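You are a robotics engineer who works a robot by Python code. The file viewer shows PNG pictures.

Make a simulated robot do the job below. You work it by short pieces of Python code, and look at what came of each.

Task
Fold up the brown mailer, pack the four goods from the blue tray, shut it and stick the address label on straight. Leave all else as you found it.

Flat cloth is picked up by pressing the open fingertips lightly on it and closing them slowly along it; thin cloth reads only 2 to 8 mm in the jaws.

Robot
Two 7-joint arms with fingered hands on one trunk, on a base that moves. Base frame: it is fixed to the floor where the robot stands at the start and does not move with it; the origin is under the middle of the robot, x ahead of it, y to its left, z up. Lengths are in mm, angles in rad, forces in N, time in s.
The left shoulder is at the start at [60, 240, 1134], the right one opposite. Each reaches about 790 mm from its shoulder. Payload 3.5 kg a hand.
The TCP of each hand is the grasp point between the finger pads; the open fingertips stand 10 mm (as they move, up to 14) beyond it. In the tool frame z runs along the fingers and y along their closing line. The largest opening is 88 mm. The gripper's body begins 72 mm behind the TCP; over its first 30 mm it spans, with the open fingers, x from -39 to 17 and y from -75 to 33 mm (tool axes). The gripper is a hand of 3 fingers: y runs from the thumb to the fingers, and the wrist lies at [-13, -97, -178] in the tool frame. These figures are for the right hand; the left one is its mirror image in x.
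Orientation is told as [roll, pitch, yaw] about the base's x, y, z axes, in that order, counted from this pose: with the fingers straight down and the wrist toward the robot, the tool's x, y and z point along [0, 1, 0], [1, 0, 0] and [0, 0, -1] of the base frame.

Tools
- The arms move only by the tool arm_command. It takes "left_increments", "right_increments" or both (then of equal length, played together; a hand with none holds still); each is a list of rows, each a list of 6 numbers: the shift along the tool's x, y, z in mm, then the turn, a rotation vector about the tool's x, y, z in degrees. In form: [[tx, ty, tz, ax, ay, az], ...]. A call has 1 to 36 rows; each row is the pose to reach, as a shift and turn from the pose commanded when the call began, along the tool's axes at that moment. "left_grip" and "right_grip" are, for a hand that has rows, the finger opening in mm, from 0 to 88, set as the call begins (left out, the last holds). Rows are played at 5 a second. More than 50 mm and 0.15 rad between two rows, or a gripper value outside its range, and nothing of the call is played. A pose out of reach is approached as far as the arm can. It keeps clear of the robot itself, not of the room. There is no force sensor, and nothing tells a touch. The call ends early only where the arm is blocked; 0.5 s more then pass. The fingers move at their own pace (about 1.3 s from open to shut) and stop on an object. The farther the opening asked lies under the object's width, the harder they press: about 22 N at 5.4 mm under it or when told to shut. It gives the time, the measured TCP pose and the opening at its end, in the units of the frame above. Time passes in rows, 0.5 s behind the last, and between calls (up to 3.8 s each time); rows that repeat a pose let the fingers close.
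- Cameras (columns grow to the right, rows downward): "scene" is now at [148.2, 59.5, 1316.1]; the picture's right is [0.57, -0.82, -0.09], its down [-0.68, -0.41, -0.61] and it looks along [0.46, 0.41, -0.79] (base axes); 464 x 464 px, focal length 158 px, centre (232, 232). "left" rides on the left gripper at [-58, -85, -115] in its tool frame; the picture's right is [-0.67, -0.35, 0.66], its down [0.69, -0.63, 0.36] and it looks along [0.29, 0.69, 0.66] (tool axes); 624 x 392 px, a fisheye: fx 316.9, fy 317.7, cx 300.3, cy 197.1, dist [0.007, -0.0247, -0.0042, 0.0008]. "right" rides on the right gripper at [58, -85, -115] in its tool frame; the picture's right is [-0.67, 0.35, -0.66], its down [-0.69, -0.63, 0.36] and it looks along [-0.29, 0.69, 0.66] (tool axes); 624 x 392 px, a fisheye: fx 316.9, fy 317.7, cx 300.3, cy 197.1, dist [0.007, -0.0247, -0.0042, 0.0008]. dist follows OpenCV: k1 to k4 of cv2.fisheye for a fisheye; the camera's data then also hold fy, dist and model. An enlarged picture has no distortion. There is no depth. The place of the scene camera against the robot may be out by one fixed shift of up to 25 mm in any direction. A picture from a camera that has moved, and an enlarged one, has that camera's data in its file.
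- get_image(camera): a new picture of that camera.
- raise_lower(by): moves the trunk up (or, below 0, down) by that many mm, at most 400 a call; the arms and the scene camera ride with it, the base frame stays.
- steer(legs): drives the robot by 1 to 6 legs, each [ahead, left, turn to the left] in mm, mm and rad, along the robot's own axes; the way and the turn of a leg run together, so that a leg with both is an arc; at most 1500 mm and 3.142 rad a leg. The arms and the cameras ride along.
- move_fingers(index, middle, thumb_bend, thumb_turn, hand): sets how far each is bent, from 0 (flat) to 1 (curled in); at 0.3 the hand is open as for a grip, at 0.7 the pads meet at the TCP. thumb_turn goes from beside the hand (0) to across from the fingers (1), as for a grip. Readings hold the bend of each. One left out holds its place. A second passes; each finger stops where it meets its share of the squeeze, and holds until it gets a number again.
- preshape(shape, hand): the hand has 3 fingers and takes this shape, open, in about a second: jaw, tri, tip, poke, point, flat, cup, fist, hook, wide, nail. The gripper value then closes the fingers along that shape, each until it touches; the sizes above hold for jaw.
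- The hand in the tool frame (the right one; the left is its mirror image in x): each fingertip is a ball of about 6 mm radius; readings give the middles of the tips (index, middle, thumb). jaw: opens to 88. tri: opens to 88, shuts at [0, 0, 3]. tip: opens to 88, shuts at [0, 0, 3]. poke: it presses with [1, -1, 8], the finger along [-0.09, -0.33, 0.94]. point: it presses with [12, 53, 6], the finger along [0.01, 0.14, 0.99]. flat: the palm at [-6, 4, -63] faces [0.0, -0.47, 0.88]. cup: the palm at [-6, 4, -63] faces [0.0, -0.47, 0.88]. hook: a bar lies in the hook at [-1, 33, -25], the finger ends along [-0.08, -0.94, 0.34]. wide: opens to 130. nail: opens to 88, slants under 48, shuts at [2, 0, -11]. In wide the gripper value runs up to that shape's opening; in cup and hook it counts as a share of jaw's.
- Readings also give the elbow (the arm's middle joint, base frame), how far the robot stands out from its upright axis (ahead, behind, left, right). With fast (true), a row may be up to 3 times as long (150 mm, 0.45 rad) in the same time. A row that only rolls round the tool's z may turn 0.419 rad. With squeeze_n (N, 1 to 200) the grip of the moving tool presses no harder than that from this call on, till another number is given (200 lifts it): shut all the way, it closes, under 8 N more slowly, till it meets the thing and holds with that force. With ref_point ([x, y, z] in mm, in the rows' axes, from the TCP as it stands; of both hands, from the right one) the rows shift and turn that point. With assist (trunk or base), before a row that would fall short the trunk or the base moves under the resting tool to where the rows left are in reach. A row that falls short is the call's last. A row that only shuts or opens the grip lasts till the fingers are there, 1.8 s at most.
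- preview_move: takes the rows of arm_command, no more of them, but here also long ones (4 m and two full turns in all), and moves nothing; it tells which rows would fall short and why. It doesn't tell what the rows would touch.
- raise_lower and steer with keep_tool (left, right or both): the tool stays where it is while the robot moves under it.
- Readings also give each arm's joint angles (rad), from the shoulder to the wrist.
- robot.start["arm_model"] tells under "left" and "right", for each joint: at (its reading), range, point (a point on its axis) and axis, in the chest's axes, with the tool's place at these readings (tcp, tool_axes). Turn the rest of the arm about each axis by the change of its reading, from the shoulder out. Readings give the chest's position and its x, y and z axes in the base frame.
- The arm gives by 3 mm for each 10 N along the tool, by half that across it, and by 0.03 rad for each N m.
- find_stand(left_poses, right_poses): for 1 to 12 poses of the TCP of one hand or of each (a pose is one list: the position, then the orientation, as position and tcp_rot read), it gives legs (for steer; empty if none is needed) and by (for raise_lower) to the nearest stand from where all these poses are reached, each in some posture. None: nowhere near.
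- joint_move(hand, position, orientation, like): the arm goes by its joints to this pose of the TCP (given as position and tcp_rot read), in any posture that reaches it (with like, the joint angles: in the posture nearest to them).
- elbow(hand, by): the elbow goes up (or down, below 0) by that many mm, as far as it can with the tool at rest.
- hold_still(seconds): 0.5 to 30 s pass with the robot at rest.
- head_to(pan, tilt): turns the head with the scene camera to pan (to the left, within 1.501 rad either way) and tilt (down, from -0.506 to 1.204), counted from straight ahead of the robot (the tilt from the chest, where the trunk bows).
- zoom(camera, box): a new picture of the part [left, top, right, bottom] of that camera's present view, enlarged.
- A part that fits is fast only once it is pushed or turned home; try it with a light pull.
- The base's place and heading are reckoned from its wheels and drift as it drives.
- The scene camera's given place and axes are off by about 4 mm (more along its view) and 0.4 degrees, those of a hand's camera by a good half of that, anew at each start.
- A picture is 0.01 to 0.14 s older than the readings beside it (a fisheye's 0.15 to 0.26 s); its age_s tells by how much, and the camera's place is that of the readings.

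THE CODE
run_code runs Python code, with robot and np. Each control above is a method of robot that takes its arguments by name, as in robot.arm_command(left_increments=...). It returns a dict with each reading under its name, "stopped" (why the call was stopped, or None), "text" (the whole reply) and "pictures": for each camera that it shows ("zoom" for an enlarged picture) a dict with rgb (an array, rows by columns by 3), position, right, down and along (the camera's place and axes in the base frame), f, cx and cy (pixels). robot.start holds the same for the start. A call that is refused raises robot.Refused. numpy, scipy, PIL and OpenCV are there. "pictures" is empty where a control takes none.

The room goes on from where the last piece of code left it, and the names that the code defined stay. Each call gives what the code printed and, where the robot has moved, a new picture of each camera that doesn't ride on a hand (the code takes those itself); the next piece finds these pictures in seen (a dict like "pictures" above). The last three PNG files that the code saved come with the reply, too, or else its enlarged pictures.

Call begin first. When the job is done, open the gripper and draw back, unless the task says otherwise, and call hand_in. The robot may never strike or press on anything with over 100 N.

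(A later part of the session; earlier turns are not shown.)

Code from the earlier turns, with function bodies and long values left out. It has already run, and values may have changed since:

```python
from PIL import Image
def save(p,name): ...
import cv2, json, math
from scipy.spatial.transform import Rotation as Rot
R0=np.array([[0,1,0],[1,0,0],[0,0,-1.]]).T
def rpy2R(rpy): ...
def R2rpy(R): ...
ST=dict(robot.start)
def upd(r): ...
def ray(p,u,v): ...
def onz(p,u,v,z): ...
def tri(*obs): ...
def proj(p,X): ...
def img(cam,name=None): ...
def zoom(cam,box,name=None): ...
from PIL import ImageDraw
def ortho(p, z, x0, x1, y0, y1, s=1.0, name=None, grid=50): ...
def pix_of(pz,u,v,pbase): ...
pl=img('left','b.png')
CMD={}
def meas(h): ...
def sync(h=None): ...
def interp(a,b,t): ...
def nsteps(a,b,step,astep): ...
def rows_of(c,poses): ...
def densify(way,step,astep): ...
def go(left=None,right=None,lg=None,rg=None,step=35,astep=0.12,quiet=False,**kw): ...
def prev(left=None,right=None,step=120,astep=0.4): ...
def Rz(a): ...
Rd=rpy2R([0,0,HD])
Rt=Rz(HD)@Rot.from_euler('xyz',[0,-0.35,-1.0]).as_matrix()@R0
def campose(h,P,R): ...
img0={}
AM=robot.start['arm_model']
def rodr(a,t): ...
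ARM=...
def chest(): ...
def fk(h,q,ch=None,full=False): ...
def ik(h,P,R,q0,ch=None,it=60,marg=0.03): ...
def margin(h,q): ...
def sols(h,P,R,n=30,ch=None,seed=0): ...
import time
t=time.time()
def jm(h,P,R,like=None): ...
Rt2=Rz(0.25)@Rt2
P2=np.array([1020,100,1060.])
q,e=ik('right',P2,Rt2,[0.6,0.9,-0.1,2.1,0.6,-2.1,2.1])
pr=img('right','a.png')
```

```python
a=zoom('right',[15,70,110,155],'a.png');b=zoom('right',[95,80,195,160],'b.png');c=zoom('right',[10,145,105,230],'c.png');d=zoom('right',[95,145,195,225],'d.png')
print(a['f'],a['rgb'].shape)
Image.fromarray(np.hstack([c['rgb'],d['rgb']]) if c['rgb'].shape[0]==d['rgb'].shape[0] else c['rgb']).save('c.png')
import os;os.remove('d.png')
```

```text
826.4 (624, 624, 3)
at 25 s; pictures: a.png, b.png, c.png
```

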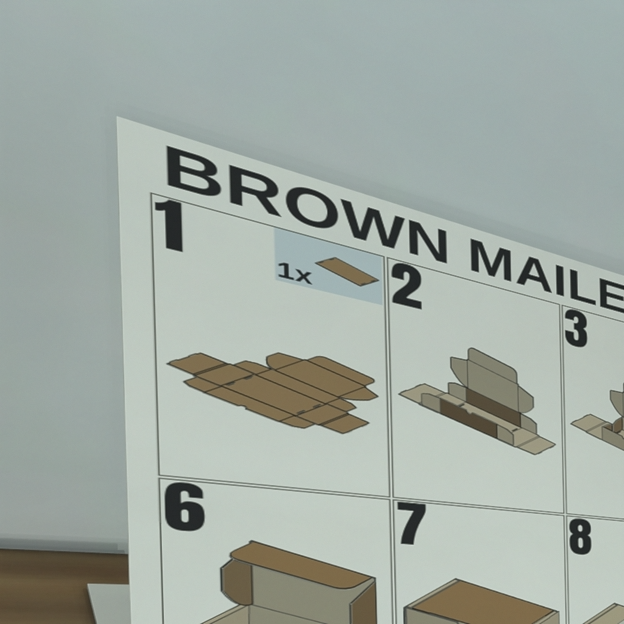

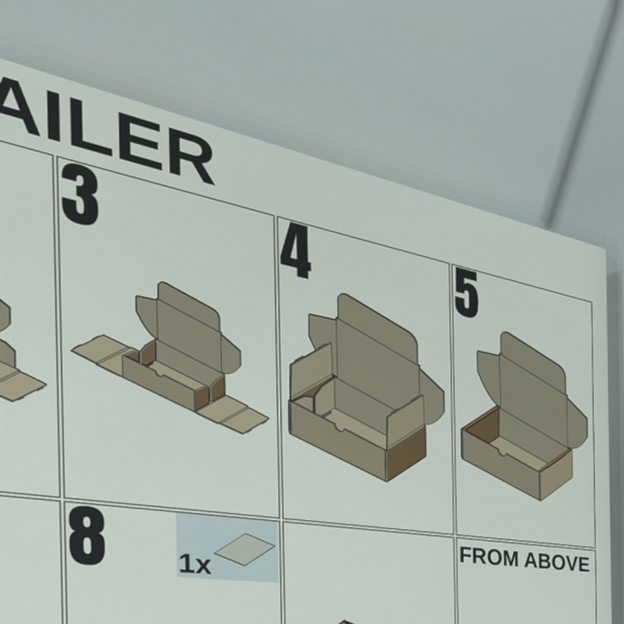

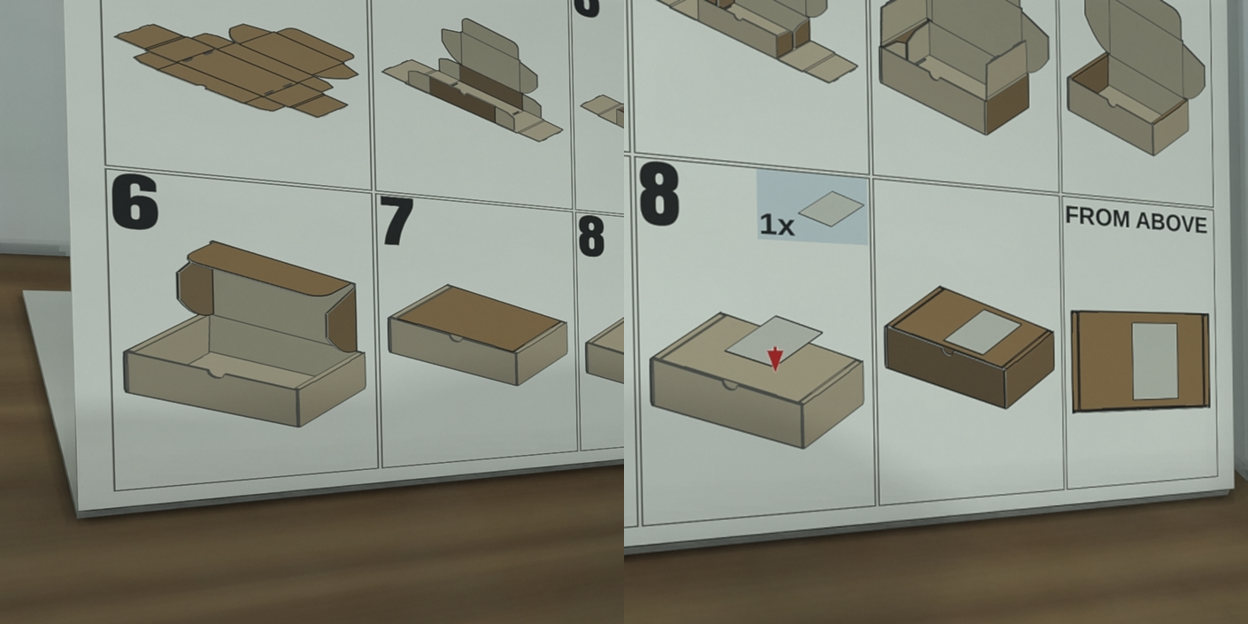

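```python
card=zoom('right',[10,50,205,245],'a.png')
e=zoom('right',[125,155,195,215],'b.png')
```

```text
at 25 s; pictures: a.png, b.png
```

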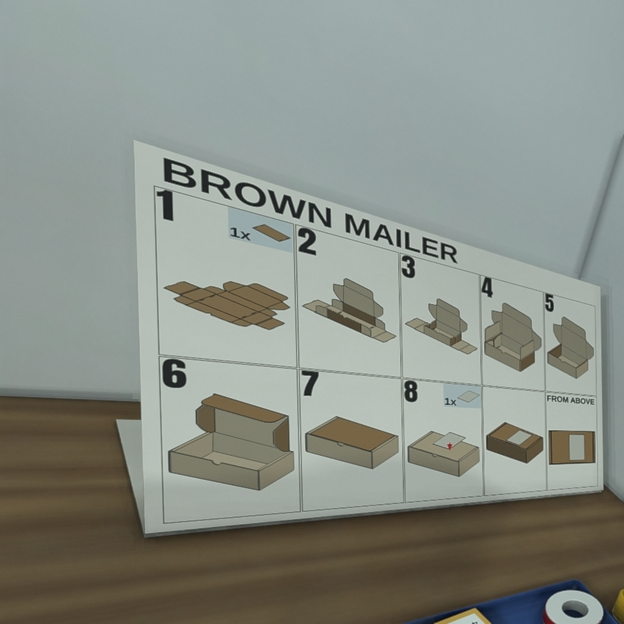

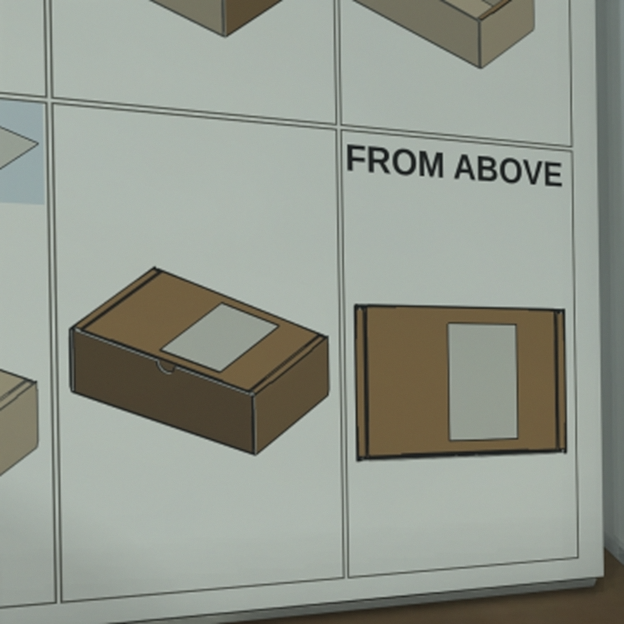

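```python
Hm=cv2.getPerspectiveTransform(np.float32([[355,305],[565,309],[566,453],[357,461]]),np.float32([[-111,71],[111,71],[111,-71],[-111,-71]]))
print(cv2.perspectiveTransform(np.float32([[[448,323],[517,324],[518,438],[450,440]]]),Hm))
r=upd(robot.steer(legs=[[110,0,0]]));sync();print(ST['robot x, y, heading'])
for h,P in(('left',[470,60,1000]),('right',[780,80,1000])):
    print(h)
    for q in sols(h,P,Rd,30)[:10]: print(q,margin(h,q).min().round(2),fk(h,q,full=True)[2][3])
```

```text
[[[-17.233  55.763]
  [ 56.901  55.655]
  [ 56.962 -54.653]
  [-16.389 -54.506]]]
[617.0, -308.5, 1.648]
left
right
[-1.115  2.324  1.411  2.478  1.526 -1.427  2.034] 0.04 [1068.334  -73.772 1261.914]
[-1.056  2.329  1.352  2.479  1.523 -1.399  2.036] 0.03 [1066.055  -75.084 1268.034]
[-1.122  2.324  1.418  2.478  1.526 -1.43   2.034] 0.03 [1068.59   -73.638 1261.22 ]
[-1.122  2.324  1.418  2.478  1.527 -1.43   2.034] 0.03 [1068.618  -73.673 1261.222]
[-1.122  2.324  1.418  2.478 -2.434  1.431 -1.927] 0.03 [1068.615  -73.676 1261.233]
[-0.811  2.364  1.107  2.483 -2.342  1.276 -1.81 ] 0.03 [1053.934  -81.43  1294.444]
at 27 s; pictures: scene
```

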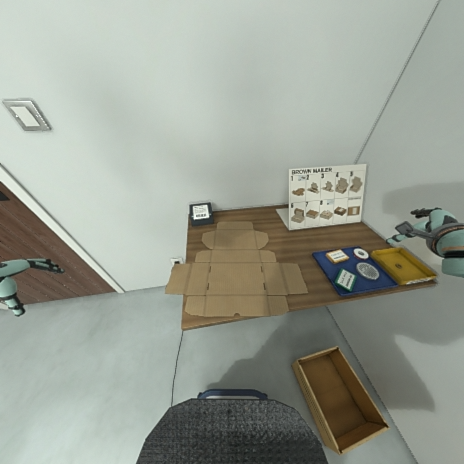

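```python
for h,P in(('left',[450,150,950]),('right',[750,170,950]),('left',[520,200,790]),('right',[680,200,790])):
    print(h,P)
    for q in sols(h,P,Rd,40)[:9]: print(q,margin(h,q).min().round(2),fk(h,q,full=True)[2][3])
```

```text
left [450, 150, 950]
[ 1.037  0.859 -0.744  2.208  1.467 -2.161  1.97 ] 0.31 [ 189.664  -44.03  1036.577]
[ 1.088  0.905 -0.809  2.21   1.462 -2.091  1.98 ] 0.3 [ 183.339  -41.855 1053.791]
[ 1.379  1.067 -1.167  2.222  1.423 -1.777  2.029] 0.29 [ 170.712  -34.566 1135.425]
[ 0.671 -0.256  0.034  2.185  0.735 -2.646  1.044] 0.14 [ 462.175 -108.256  890.26 ]
[ 0.672 -0.262  0.037  2.186  0.727 -2.642  1.034] 0.14 [ 463.704 -108.571  890.597]
[ 2.457  0.8   -2.471  2.205 -2.44   0.775 -1.161] 0.09 [ 304.531  -40.226 1361.044]
[ 0.675 -0.317  0.071  2.186  1.666  2.587  1.965] 0.08 [ 478.689 -111.66   894.448]
[ 0.812  0.517 -0.419  2.195  2.507  2.588  2.93 ] 0.07 [255.82  -62.079 943.778]
[ 0.679 -0.355  0.094  2.186  1.663  2.55   1.957] 0.05 [ 488.688 -113.634  897.647]
right [750, 170, 950]
[ 0.943  0.925 -0.644  2.247  1.467 -2.135  1.888] 0.27 [1029.183   -0.683 1029.537]
[ 1.006  0.991 -0.729  2.25   1.458 -2.044  1.901] 0.26 [1037.475    2.651 1051.966]
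[ 0.738  0.536 -0.312  2.234  1.491 -2.6    1.819] 0.26 [955.951 -24.751 932.656]
[ 1.271  1.157 -1.065  2.262  1.417 -1.76   1.947] 0.25 [1049.908    9.792 1125.891]
[ 0.675 -0.261  0.142  2.23   0.768 -2.676  0.961] 0.14 [746.468 -85.004 889.784]
[ 0.676 -0.266  0.145  2.229  0.758 -2.671  0.951] 0.14 [745.126 -85.343 890.18 ]
[ 0.677 -0.272  0.149  2.23   0.747 -2.665  0.939] 0.13 [743.467 -85.798 890.661]
[ 0.679 -0.287  0.158  2.23   1.651  2.65   1.841] 0.11 [739.499 -86.887 891.863]
[ 0.684 -0.311  0.174  2.23   1.65   2.626  1.835] 0.09 [733.207 -88.539 893.963]
left [520, 200, 790]
[ 0.823  0.453 -0.853  1.741  0.787 -1.766  1.622] 0.77 [281.719 -61.744 930.087]
[ 1.089  0.621 -1.206  1.75   0.926 -1.615  1.879] 0.76 [ 255.471  -17.172 1002.047]
[ 1.32   0.673 -1.497  1.754  0.985 -1.461  2.045] 0.76 [ 258.58    10.806 1061.146]
[ 0.597  0.151 -0.499  1.728  0.525 -1.818  1.243] 0.55 [ 352.712 -115.332  873.116]
[ 0.548  0.044 -0.402  1.725  0.427 -1.802  1.112] 0.45 [ 380.535 -129.799  864.5  ]
[ 0.516 -0.04  -0.329  1.722  0.349 -1.78   1.009] 0.36 [ 402.967 -139.85   861.018]
[ 0.507 -0.07  -0.304  1.722  0.321 -1.77   0.972] 0.33 [ 410.909 -143.158  860.426]
[ 0.485 -0.148 -0.239  1.72   0.248 -1.741  0.876] 0.25 [ 431.746 -150.912  860.521]
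[ 0.483 -0.152 -0.236  1.72   0.244 -1.739  0.871] 0.25 [ 432.884 -151.353  860.57 ]
right [680, 200, 790]
[ 0.565  0.311 -0.534  1.841  0.636 -1.832  1.312] 0.67 [902.778 -77.252 876.183]
[ 0.756  0.563 -0.824  1.852  0.809 -1.759  1.612] 0.66 [952.856 -26.295 929.601]
[ 1.057  0.749 -1.218  1.863  0.92  -1.587  1.89 ] 0.65 [ 972.878   25.606 1010.138]
[ 1.282  0.796 -1.499  1.867  0.951 -1.448  2.048] 0.65 [ 965.099   51.69  1065.012]
[ 0.44  -0.002 -0.272  1.832  0.391 -1.803  0.944] 0.4 [ 826.52  -125.629  851.068]
[ 0.426 -0.053 -0.233  1.832  0.349 -1.789  0.882] 0.35 [ 813.242 -132.189  850.421]
[ 0.42  -0.08  -0.212  1.832  0.327 -1.78   0.849] 0.32 [ 806.297 -135.568  850.407]
[ 0.402 -0.185 -0.133  1.83   0.241 -1.741  0.724] 0.22 [ 779.097 -146.839  852.929]
[ 0.396 -0.227 -0.101  1.829  0.206 -1.723  0.673] 0.17 [ 768.308 -150.883  854.909]
at 27 s; pictures: none, as the robot has not moved
```

```python
QN=[1.037,0.859,-0.744,2.208,1.467,-2.161,1.97]
jm('left',[430,140,960],Rd,QN)
jm('right',[800,170,960],Rd,QN)
pl=img('left','a.png');pr=img('right','b.png')
```

```text
left at [430.6 139.9 959.8] q [1.002, 0.916, -0.67, 2.271, 1.534, -2.192, 1.974] elbow [170.9, -56.5, 1040.5] t 30.0
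right at [799.4 170.9 960.6] q [0.878, 1.133, -0.559, 2.292, 1.499, -1.953, 1.749] elbow [1076.6, -33.9, 1060.1] t 32.1
at 32 s; pictures: scene, a.png, b.png
```

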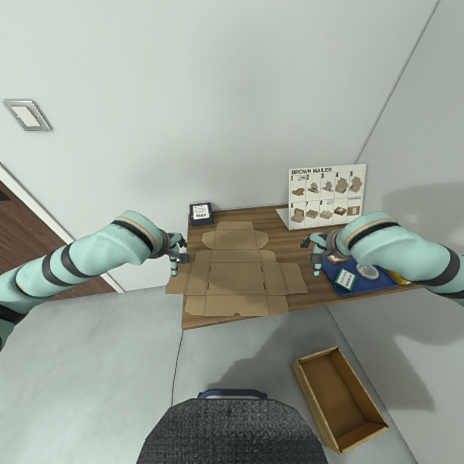

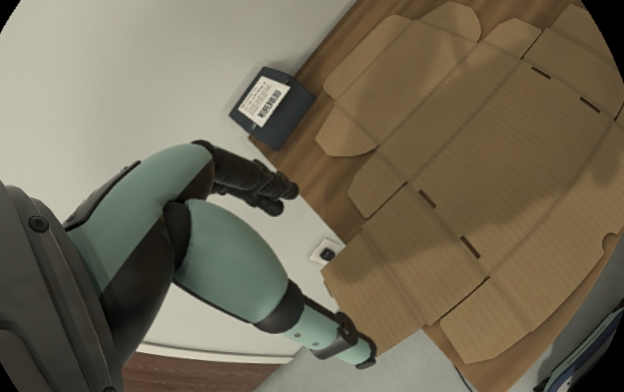

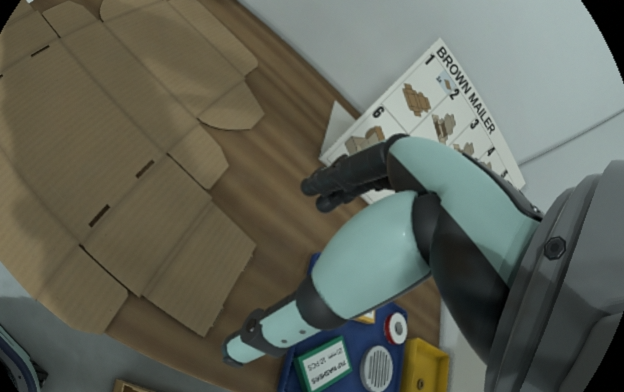

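```python
# working frame F: origin, angle
F=dict(o=np.array([0.,0.]),a=0.0)
def W(x,y,z,f=None):
    f=f or F;c,s=math.cos(f['a']),math.sin(f['a']);return np.array([f['o'][0]+c*x-s*y,f['o'][1]+s*x+c*y,z])
def Bx(P,f=None):
    f=f or F;c,s=math.cos(f['a']),math.sin(f['a']);d=np.array(P[:2])-f['o'];return np.array([c*d[0]+s*d[1],-s*d[0]+c*d[1],P[2]])
def top(p,z,x0,x1,y0,y1,s=2.0,name=None,grid=20,f=None,lab=None):
    f=f or F
    H=int((y1-y0)*s);Wd=int((x1-x0)*s)
    xs=x0+(np.arange(Wd)+.5)/s;ys=y1-(np.arange(H)+.5)/s
    X,Y=np.meshgrid(xs,ys);c,sn=math.cos(f['a']),math.sin(f['a'])
    P=np.stack([(f['o'][0]+c*X-sn*Y).ravel(),(f['o'][1]+sn*X+c*Y).ravel(),np.full(X.size,z)],1)
    uv=proj(p,P).astype(np.float32)
    if p.get('dist') is None: uv[((P-p['position'])@p['along'])<=0]=-1
    o=cv2.remap(p['rgb'],uv[:,0].reshape(H,Wd),uv[:,1].reshape(H,Wd),cv2.INTER_CUBIC)
    o=np.clip(255*(o/255.)**0.75,0,255).astype(np.uint8)
    im=Image.fromarray(o);d=ImageDraw.Draw(im,'RGBA')
    if grid:
        for x in range(int(math.ceil(x0/grid))*grid,int(x1)+1,grid):
            d.line([((x-x0)*s,0),((x-x0)*s,H)],fill=(0,255,255,45));d.text(((x-x0)*s+2,2),str(x),fill=(255,255,0,255))
        for y in range(int(math.ceil(y0/grid))*grid,int(y1)+1,grid):
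            d.line([(0,(y1-y)*s),(Wd,(y1-y)*s)],fill=(0,255,255,45));d.text((2,(y1-y)*s),str(y),fill=(255,255,0,255))
    if name: im.save(name)
    return im
S=[tri((pl,427,199),(pr,40,50)),tri((pl,541,72),(pr,145,169)),tri((pl,590,104),(pr,99,215))];print(S)
print(onz(pl,470,247,S[0][0][2]))
top(pl,766,300,900,30,620,1.8,'a.png',50);top(pr,766,300,900,30,620,1.8,'b.png',50)
```

```text
[(array([480.027, 236.816, 768.719]), [0.8, 0.8]), (array([691.98 , 256.233, 766.921]), [0.4, 0.4]), (array([698.011, 181.052, 767.532]), [0.6, 0.6])]
[486.661 161.885 768.719]
at 32 s; pictures: a.png, b.png
```

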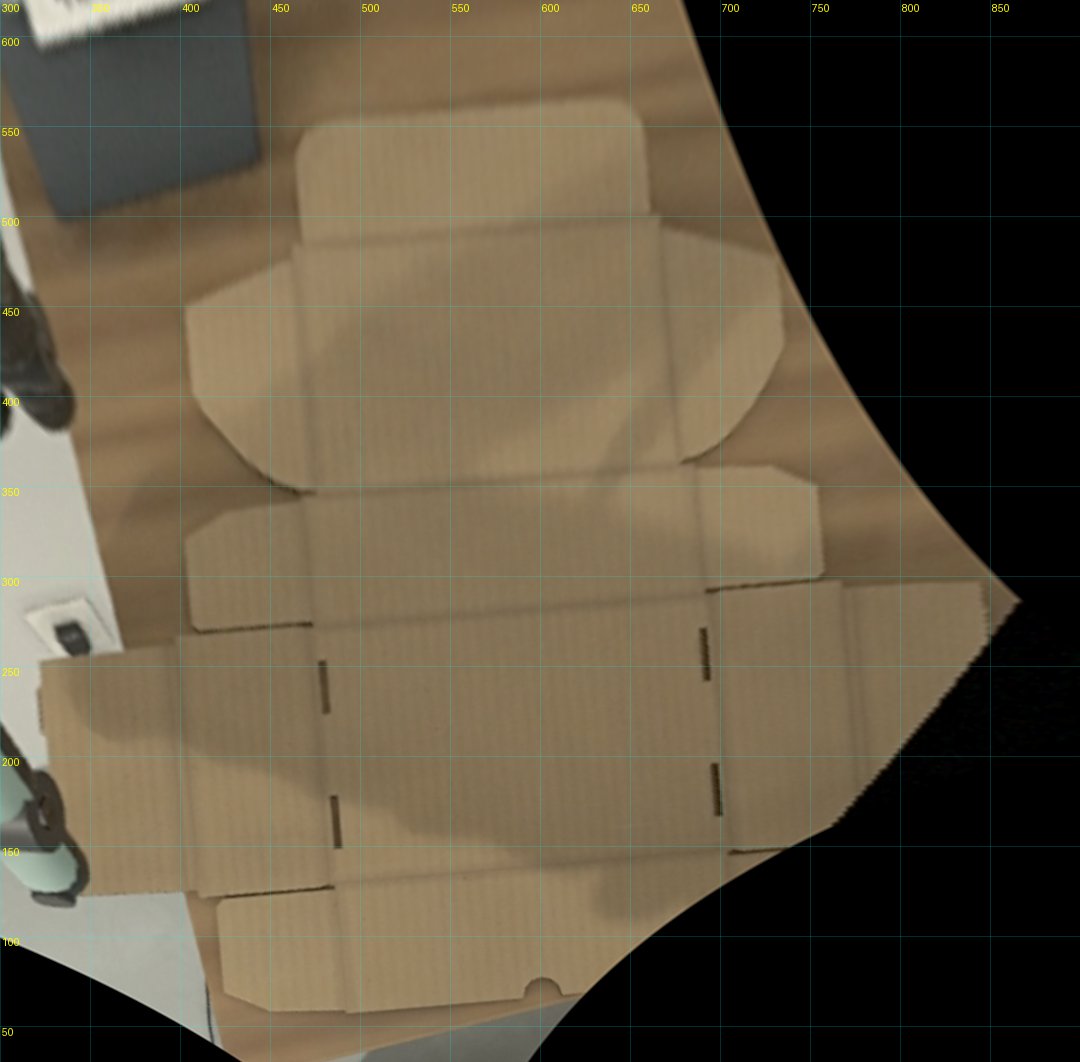

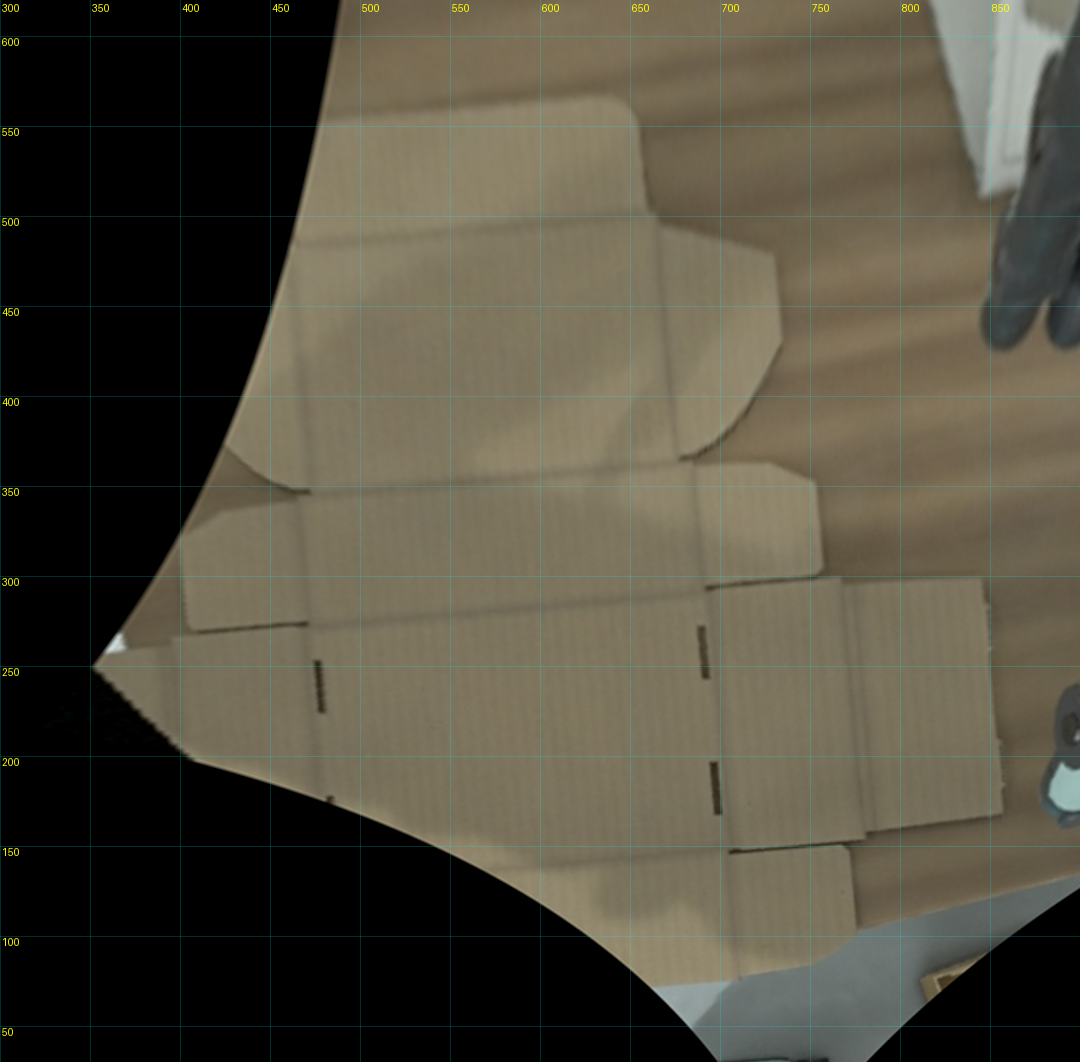

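```python
F=dict(o=np.array([589.2,209.0]),a=math.radians(5.2))
a=zoom('right',[60,150,270,345],'a.png');b=zoom('left',[400,230,560,390],'b.png');c=zoom('right',[150,40,280,200],'c.png')
```

```text
at 32 s; pictures: a.png, b.png, c.png
```

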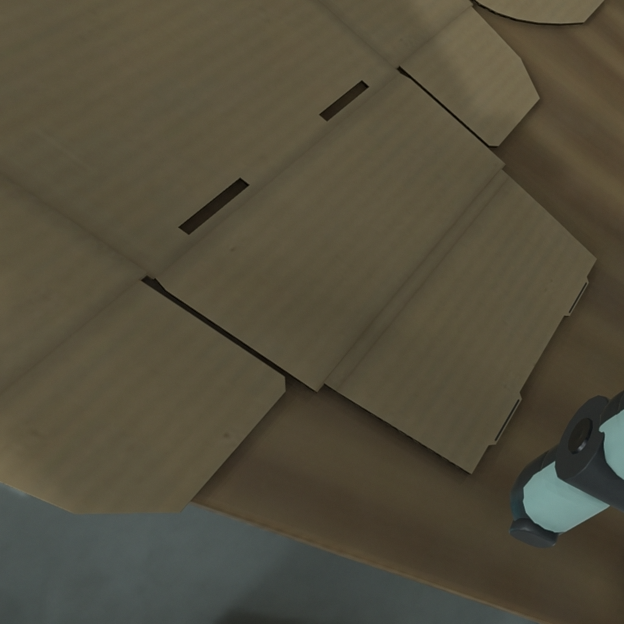

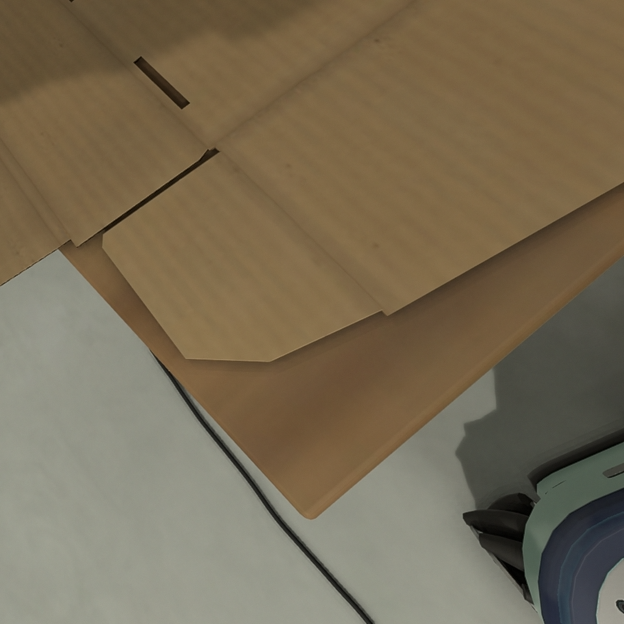

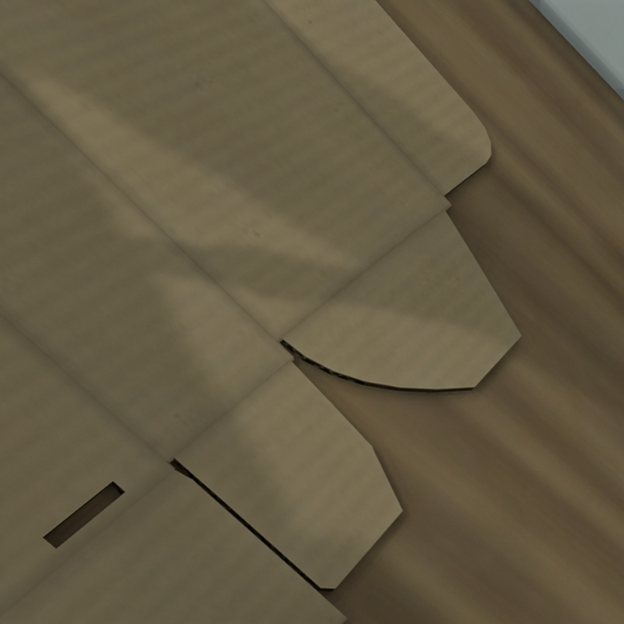

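```python
A1,B1,C1=a,b,c;pl1,pr1=pl,pr
go(left=([400,40,850],Rd),right=([900,130,860],Rd),step=30)
pl=img('left','a.png');pr=img('right','b.png')
```

```text
left at [398.2  39.8 848.1] err [-1.8 -0.2 -1.9] rot err 0.003 grip 87.8 t 34.0
right at [900.3 132.6 860.6] err [0.3 2.6 0.6] rot err 0.005 grip 87.7 t 34.0
at 34 s; pictures: scene, a.png, b.png
```

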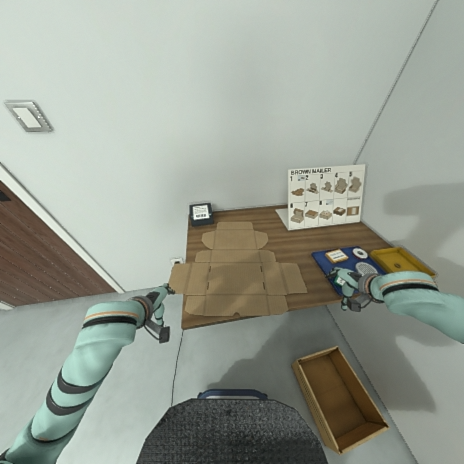

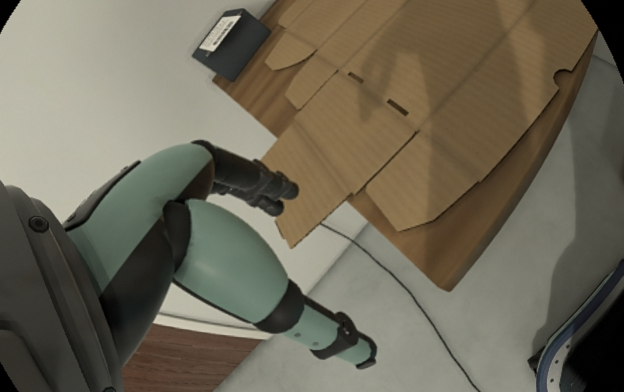

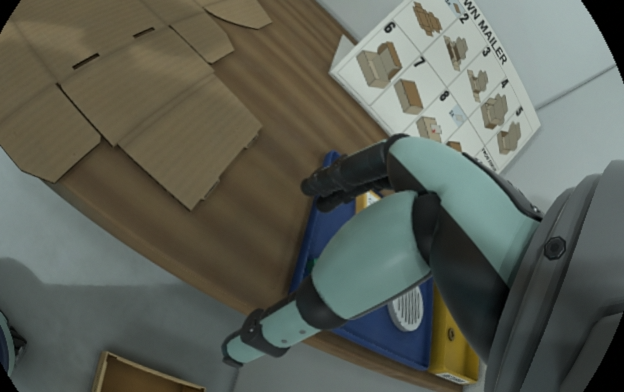

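```python
A2=zoom('right',[40,10,280,250],'a.png');B2=zoom('left',[330,100,530,300],'b.png')
```

```text
at 34 s; pictures: a.png, b.png
```

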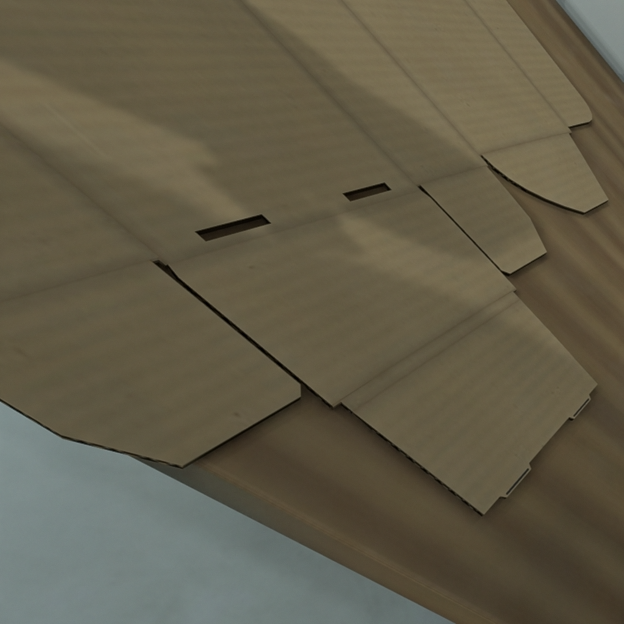

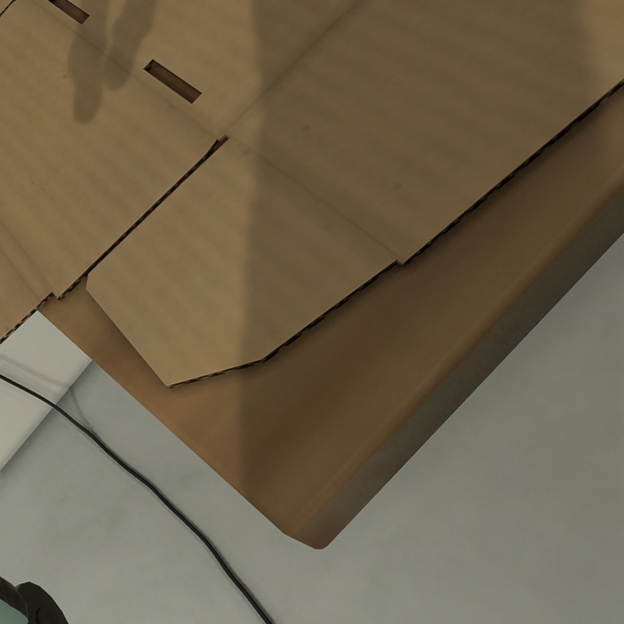

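```python
def T(name,*obs):
    x,e=tri(*obs);print(name,Bx(x).round(1),e);return x
T('slot FR a',(A1,179,227),(A2,196,232));T('slot FR b',(A1,249,184),(A2,270,222));T('slot BR',(A1,320,114),(A2,343,194))
T('inner front corner',(A1,472,473),(A2,484,514));T('inner back corner',(A1,597,259),(A2,597,384))
T('outer front corner',(A1,319,391),(A2,335,405));T('outer back',(A1,505,164),(A2,517,289))
T('ear FR',(A1,183,513),(A2,183,465));T('ear FR2',(A1,285,379),(A2,301,385));T('ear BR',(A1,540,98),(A2,547,252));T('ear BR2',(A1,498,145),(A2,511,273))
T('dust',(C1,521,336),(A2,608,200));T('dust2',(C1,474,386),(A2,586,211));T('lid corner',(C1,452,205),(A2,571,131))
T('L slot',(B1,134,62),(B2,144,68));T('L ear',(B1,186,358),(B2,169,386));T('L ear2',(B1,269,362),(B2,263,359));T('front corner',(B1,389,316),(B2,403,263));T('L outer',(B1,77,246),(B2,59,298))
T('table corner',(B1,311,513),(B2,312,533))
```

```text
slot FR a [103.9 -51.2 764.1] [0.1, 0.1]
slot FR b [108.  -21.4 764. ] [0.4, 0.4]
slot BR [103.6  25.8 762.5] [0.6, 0.6]
inner front corner [263.2 -65.7 767.5] [0.6, 0.6]
inner back corner [263.8  66.1 765. ] [1.3, 1.3]
outer front corner [187.1 -72.2 767.3] [0.2, 0.2]
outer back [186.7  74.8 763.5] [0.6, 0.6]
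ear FR [ 177.6 -126.2  768.6] [0.1, 0.1]
ear FR2 [173.7 -75.2 767.2] [0.0, 0.0]
ear BR [177.1 129.7 762.7] [1.1, 1.1]
ear BR2 [176.8  81.4 763.6] [0.5, 0.5]
dust [165.4 260.8 760.6] [1.6, 1.6]
dust2 [165.5 209.4 763.7] [0.6, 0.6]
lid corner [101.4 289.3 761.4] [2.0, 2.0]
L slot [-108.7  -20.2  760.4] [0.6, 0.6]
L ear [-177.8 -124.6  759.5] [0.1, 0.1]
L ear2 [-152.9 -138.   760.7] [0.0, 0.0]
front corner [-110.7 -143.1  761.1] [0.6, 0.6]
L outer [-187.7  -70.   759.1] [0.4, 0.4]
table corner [-176.5 -177.1  749.5] [1.2, 1.2]
at 34 s; pictures: none, as the robot has not moved
```

```python
go(left=([400,120,960],Rd),right=([800,170,960],Rd),step=40)
r=upd(robot.preshape(shape='point',hand='right'));print(r['right_fingertips'],r['right_bend'])
r=upd(robot.preshape(shape='poke',hand='left'));print(r['left_fingertips'],r['left_bend'])
pl=img('left');pr=img('right')
Image.fromarray(np.vstack([pl['rgb'],pr['rgb']])).save('a.png')
zoom('scene',[125,215,205,295],'b.png');zoom('scene',[290,210,370,290],'c.png')
```

```text
left at [399.9 121.  958.1] err [-0.1  1.  -1.9] rot err 0.002 grip 87.8 t 35.9
right at [800.2 169.9 958.9] err [ 0.2 -0.1 -1.1] rot err 0.005 grip 87.7 t 35.9
[[11.9, 54.2, 0.0], [-8.3, -5.8, -45.3], [15.7, 27.4, -22.6]] [0.25, 0.98, 1.0, 0.6]
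[[-2.3, 0.1, 3.4], [7.9, -3.3, -35.1], [-11.2, 2.0, -29.6]] [0.71, 0.9, 1.0, 0.89]
at 39 s; pictures: scene, a.png, b.png, c.png
```

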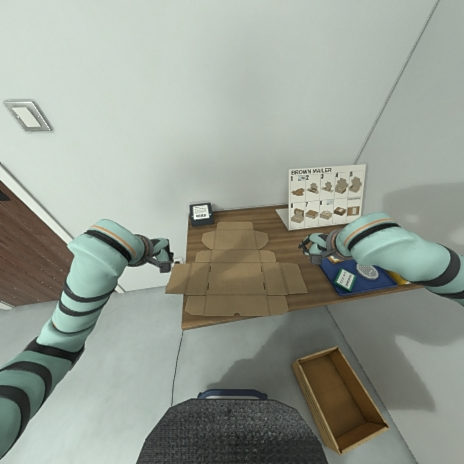

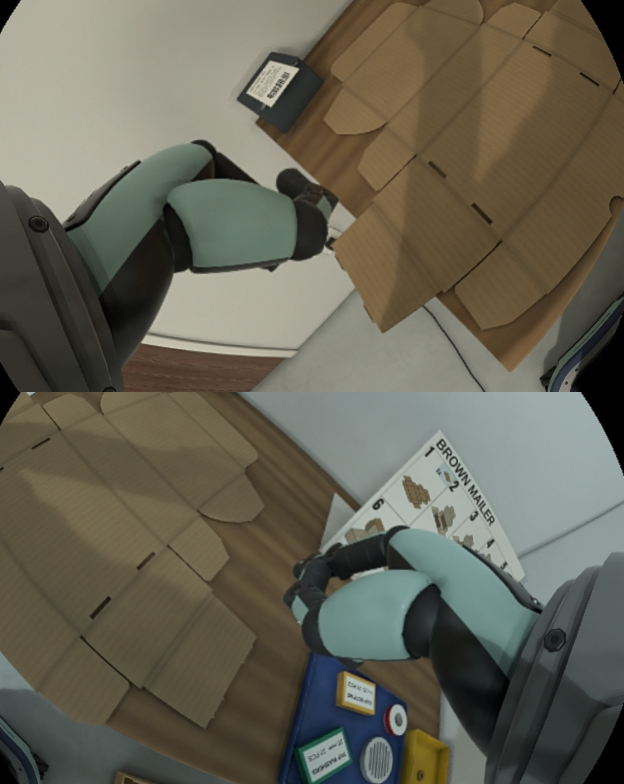

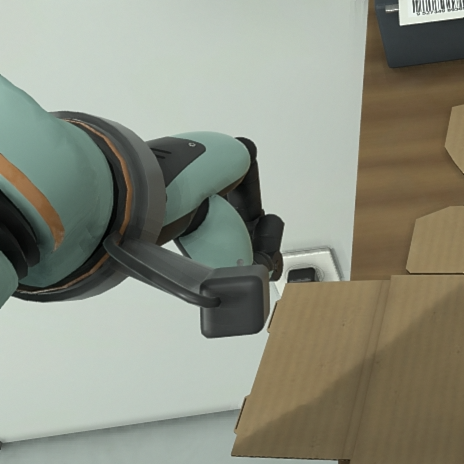

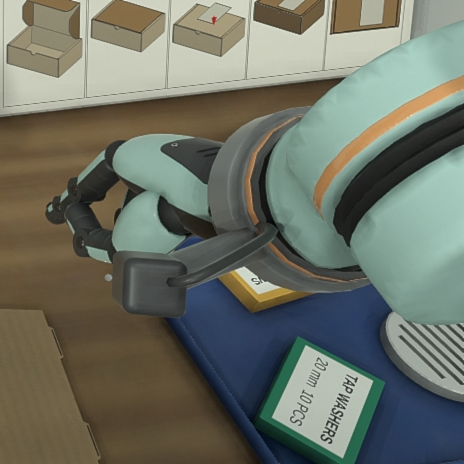

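```python
def plane(p,O,U,V,u0,u1,v0,v1,s=2.5,grid=20,name=None,g=0.7):
    H=int((v1-v0)*s);Wd=int((u1-u0)*s)
    us=u0+(np.arange(Wd)+.5)/s;vs=v1-(np.arange(H)+.5)/s
    X,Y=np.meshgrid(us,vs)
    P=np.array(O)+X.reshape(-1,1)*np.array(U)+Y.reshape(-1,1)*np.array(V)
    uv=proj(p,P).astype(np.float32)
    if p.get('dist') is None: uv[((P-p['position'])@p['along'])<=0]=-1
    o=cv2.remap(p['rgb'],uv[:,0].reshape(H,Wd),uv[:,1].reshape(H,Wd),cv2.INTER_CUBIC)
    o=np.clip(255*(o/255.)**g,0,255).astype(np.uint8)
    im=Image.fromarray(o);d=ImageDraw.Draw(im,'RGBA')
    if grid:
        for x in range(int(math.ceil(u0/grid))*grid,int(u1)+1,grid):
            d.line([((x-u0)*s,0),((x-u0)*s,H)],fill=(0,255,255,60));d.text(((x-u0)*s+2,2),str(x),fill=(255,255,0,255))
        for y in range(int(math.ceil(v0/grid))*grid,int(v1)+1,grid):
            d.line([(0,(v1-y)*s),(Wd,(v1-y)*s)],fill=(0,255,255,60));d.text((2,(v1-y)*s),str(y),fill=(255,255,0,255))
    if name: im.save(name)
    return im
def cat(ims,name,vert=False):
    ims=[Image.fromarray(i['rgb']) if isinstance(i,dict) else i for i in ims]
    if vert: o=Image.new('RGB',(max(i.width for i in ims),sum(i.height for i in ims)))
    else: o=Image.new('RGB',(sum(i.width for i in ims),max(i.height for i in ims)))
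    k=0
    for i in ims:
        o.paste(i,(0,k) if vert else (k,0));k+=i.height if vert else i.width
    o.save(name);return o
def zat(cam,X,half,name=None,base=None):
    p=base or img(cam);u,v=proj(p,X)[0];H,Wd=p['rgb'].shape[:2]
    u=min(max(u,half),Wd-half);v=min(max(v,half),H-half)
    return zoom(cam,[u-half,v-half,u+half,v+half],name)
Rl=Rz(-0.3)@Rot.from_rotvec([0,-0.5,0]).as_matrix()@Rd
Pl=np.array([470,230,860.]);Pr=np.array([740,170,860.])
print(proj(campose('left',Pl,Rl),[Pr,Pr+[0,-97,178]]))
prev(left=(Pl,Rl),right=(Pr,Rd))
```

```text
[[591.697  89.399]
 [660.2   -11.96 ]]
every row is in reach
left fingertips at the last pose, as now bent (base frame): [[473.0, 229.0, 858.0], [446.0, 234.0, 887.0], [466.0, 234.0, 892.0]]
right fingertips at the last pose, as now bent (base frame): [[725.0, 218.0, 858.0], [748.0, 165.0, 908.0], [723.0, 195.0, 883.0]]
at 39 s; pictures: scene
```

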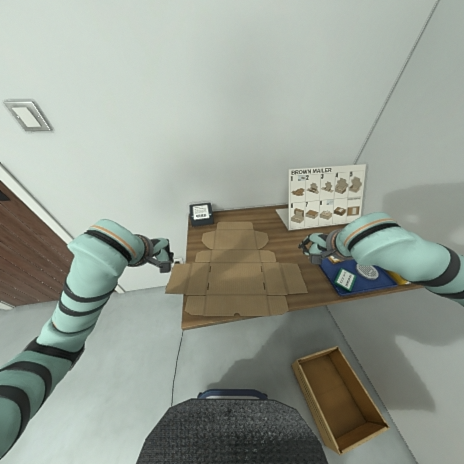

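```python
Rl=rpy2R([0,-0.7,0.45]);Pl=np.array([500,250,900.]);Pr=np.array([740,230,840.])
c=campose('left',Pl,Rl);print(c['position'],proj(c,[Pr,Pr+[0,-97,178]]))
prev(left=(Pl,Rl),right=(Pr,Rd),step=60,astep=0.2)
```

```text
[400.142 137.172 931.976] [[448.706 137.   ]
 [386.508 -41.522]]
every row is in reach
left fingertips at the last pose, as now bent (base frame): [[503.0, 249.0, 898.0], [474.0, 246.0, 925.0], [489.0, 232.0, 924.0]]
right fingertips at the last pose, as now bent (base frame): [[725.0, 278.0, 838.0], [748.0, 225.0, 888.0], [723.0, 255.0, 863.0]]
at 39 s; pictures: scene
```

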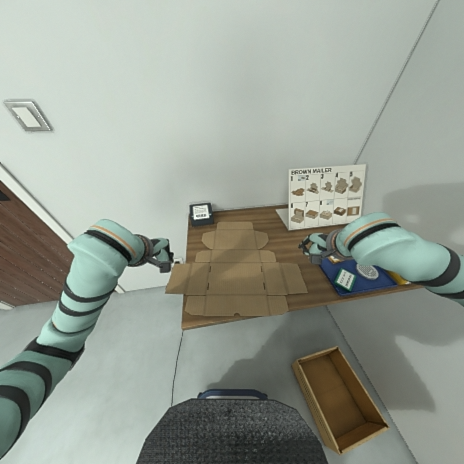

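```python
Rl=rpy2R([0,-0.9,0.45])
go(left=([480,270,900],Rl),right=([720,200,840],Rd))
def prof():
    P,R=meas('right');p=zat('left',P+R@np.array([0,0,-50.]),110)
    return plane(p,P,R[:,1],-R[:,2],-130,110,-30,170,2.2)
ims=[prof()]
def shape(h,s):
    r=upd(robot.preshape(shape=s,hand=h));return r
shape('right','poke');ims.append(prof())
shape('right','jaw');ims.append(prof())
go(right=(CMD['right'][0],None),rg=0);print(ST['right_fingertips'],ST['right_bend']);ims.append(prof())
shape('right','flat');print(ST['right_fingertips'],ST['right_bend']);ims.append(prof())
shape('right','nail');go(right=(CMD['right'][0],None),rg=30);print(ST['right_fingertips'],ST['right_bend']);ims.append(prof())
cat(ims[:2],'a.png');cat(ims[2:4],'b.png');cat(ims[4:],'c.png')
```

```text
left at [479.5 271.2 899.7] err [-0.5  1.2 -0.3] rot err 0.003 grip 0.0 t 42.8
right at [720.  200.4 838.2] err [ 0.   0.4 -1.8] rot err 0.004 grip 0.0 t 42.8
right at [720.  200.3 838.2] err [ 0.   0.3 -1.8] rot err 0.005 grip 0.0 t 49.1
[[4.9, 2.9, 4.0], [-9.4, 1.8, 3.3], [-0.3, -5.6, 3.0]] [0.7, 0.71, 0.7, 1.0]
[[10.4, 75.8, -15.3], [-9.5, 84.4, -11.2], [36.9, 45.1, -38.3]] [0.04, 0.05, 0.32, 0.12]
right at [720.  200.3 838.2] err [ 0.   0.3 -1.8] rot err 0.005 grip 29.8 t 52.8
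[[0.9, 21.9, -10.4], [-7.0, -3.4, -39.0], [1.2, -22.1, -11.6]] [0.66, 0.93, 0.47, 1.0]
at 53 s; pictures: scene, a.png, b.png, c.png
```

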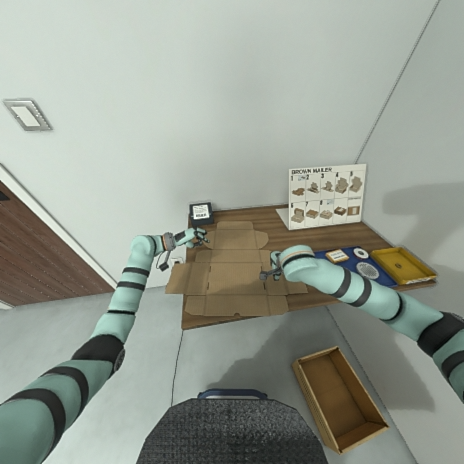

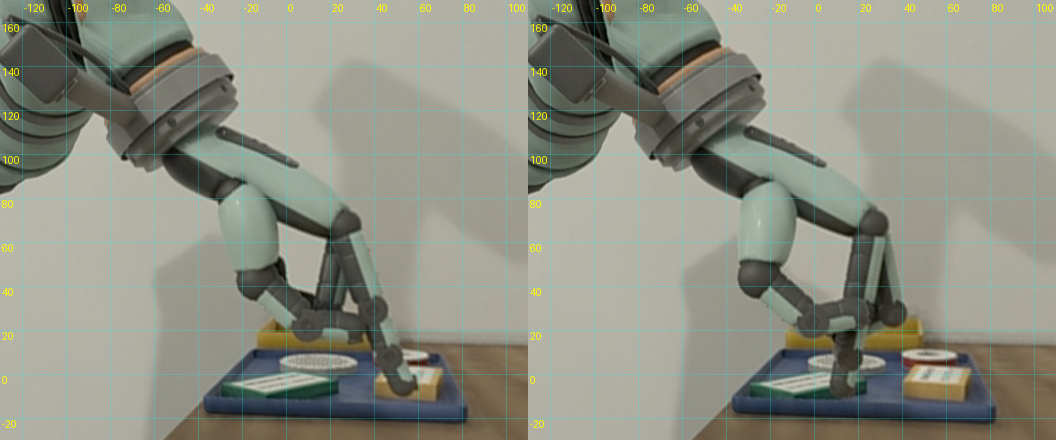

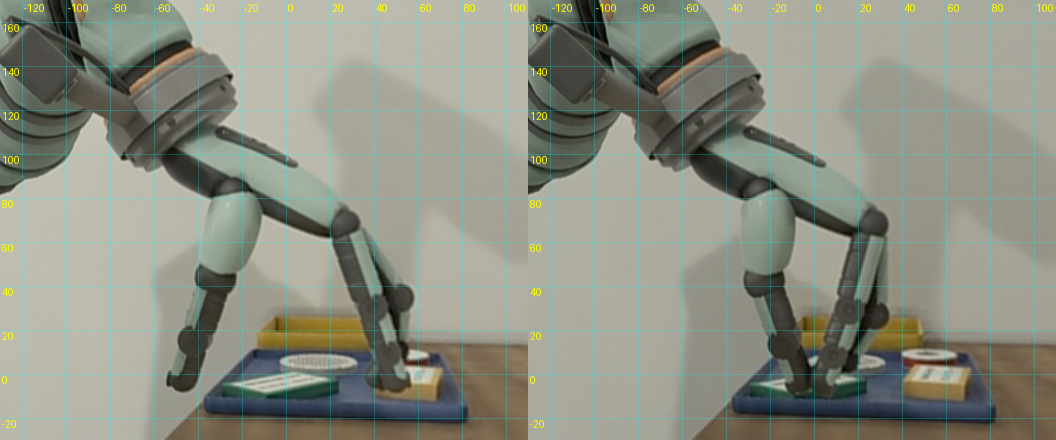

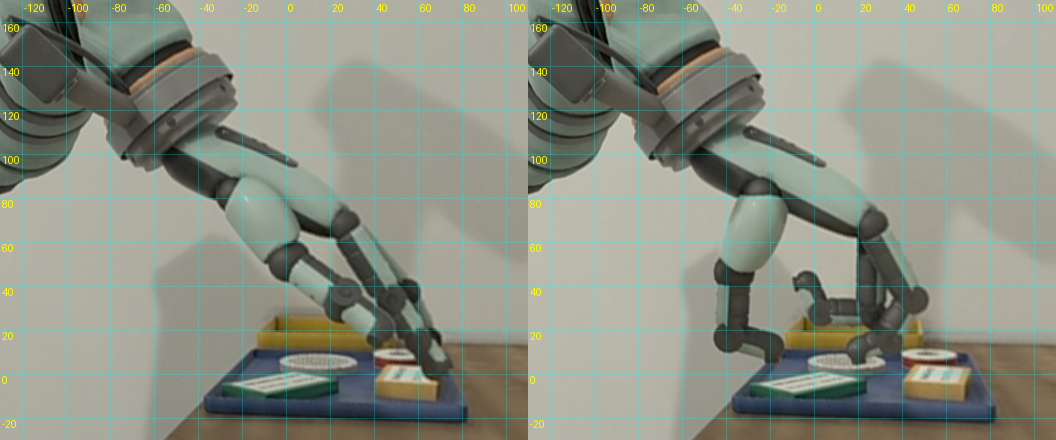

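```python
shape('right','jaw')
def RB(yaw=0,pitch=0,roll=0):
    # orientation in the box frame: yaw 0 = wrist toward the robot; pitch>0 tips the fingers forward(up); roll about forward axis
    return Rz(F['a']+math.pi/2+math.radians(yaw))@Rot.from_euler('y',-math.radians(pitch)).as_matrix()@Rot.from_euler('x',math.radians(roll)).as_matrix()@R0
go(right=(W(40,10,790),RB()),rg=0)
for z in [780,777,775,773,771,769,767]:
    go(right=(W(40,10,z),None),quiet=True)
    print(z,ST['right_position'],ST['right_fingertips'])
    if ST['right_position'][2]-z>2.0:break
pl=img('left','a.png')
```

```text
right at [628.6 223.1 787. ] err [ 0.471  0.516 -3.   ] rot err 0.003 grip 50.3 t 55.2
780 [628.9, 222.6, 777.4] [[4.7, 25.7, 4.0], [-9.7, 19.5, 4.3], [0.6, -22.0, 2.5]]
777 [628.6, 222.1, 775.0] [[5.3, 11.2, 3.4], [-9.0, 5.6, 3.8], [0.2, -13.5, 3.0]]
775 [626.9, 221.8, 773.5] [[6.7, 2.1, 3.2], [-8.9, 1.3, 2.5], [0.0, -4.2, 1.9]]
773 [629.0, 222.8, 772.6] [[4.7, -2.1, 1.2], [-10.4, -0.2, 2.0], [-2.7, 2.2, 1.0]]
771 [629.1, 222.8, 771.6] [[4.7, -2.1, 1.2], [-10.4, -0.2, 2.0], [-2.7, 2.2, 1.0]]
769 [629.1, 222.5, 771.4] [[4.7, -2.1, 1.2], [-10.4, -0.2, 2.0], [-2.0, 2.9, 0.1]]
at 59 s; pictures: scene, a.png
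```

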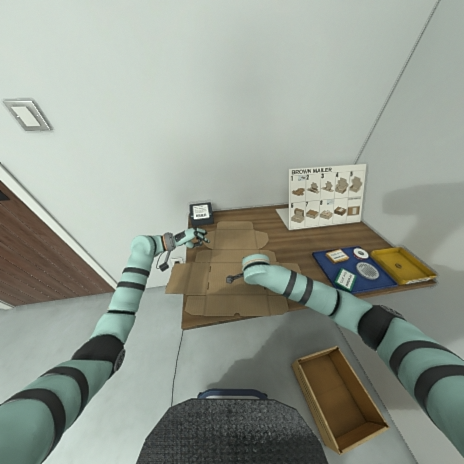

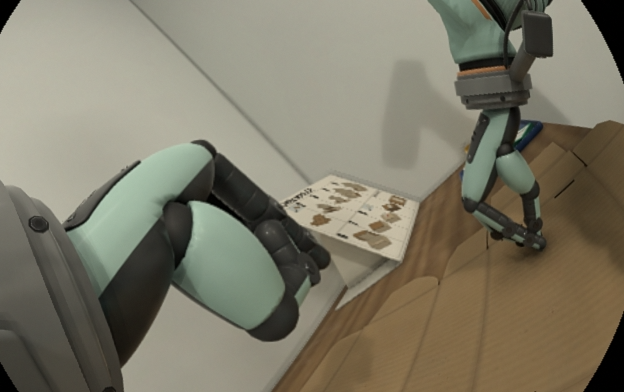

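```python
ZB=763.5
go(left=([430,150,930],Rd),right=([760,200,930],Rd),rg=88)
shape('left','jaw')
r=upd(robot.steer(legs=[[-55,0,0],[0,0,0.165]]));sync();print(ST['robot x, y, heading'])
upd(robot.head_to(pan=0,tilt=0.85))
HD=ST['robot x, y, heading'][2];Rd=rpy2R([0,0,HD])
go(left=([420,110,960],Rd),right=([720,190,960],Rd))
pl=img('left');pr=img('right')
F0=dict(o=np.array([0.,0.]),a=0.)
top(pl,763,300,900,-20,620,1.6,'a.png',50,F0);top(pr,763,300,900,-20,620,1.6,'b.png',50,F0)
```

```text
left at [431.4 149.9 927.8] err [ 1.4 -0.1 -2.2] rot err 0.004 grip 0.0 t 62.7
right at [763.4 200.9 929.6] err [ 3.4  0.9 -0.4] rot err 0.002 grip 87.7 t 62.7
[619.9, -363.9, 1.817]
left at [420.4 110.  959.5] err [ 0.4  0.  -0.5] rot err 0.003 grip 85.0 t 68.1
right at [720.  190.3 960.1] err [0.  0.3 0.1] rot err 0.002 grip 87.7 t 68.1
at 68 s; pictures: scene, a.png, b.png
```

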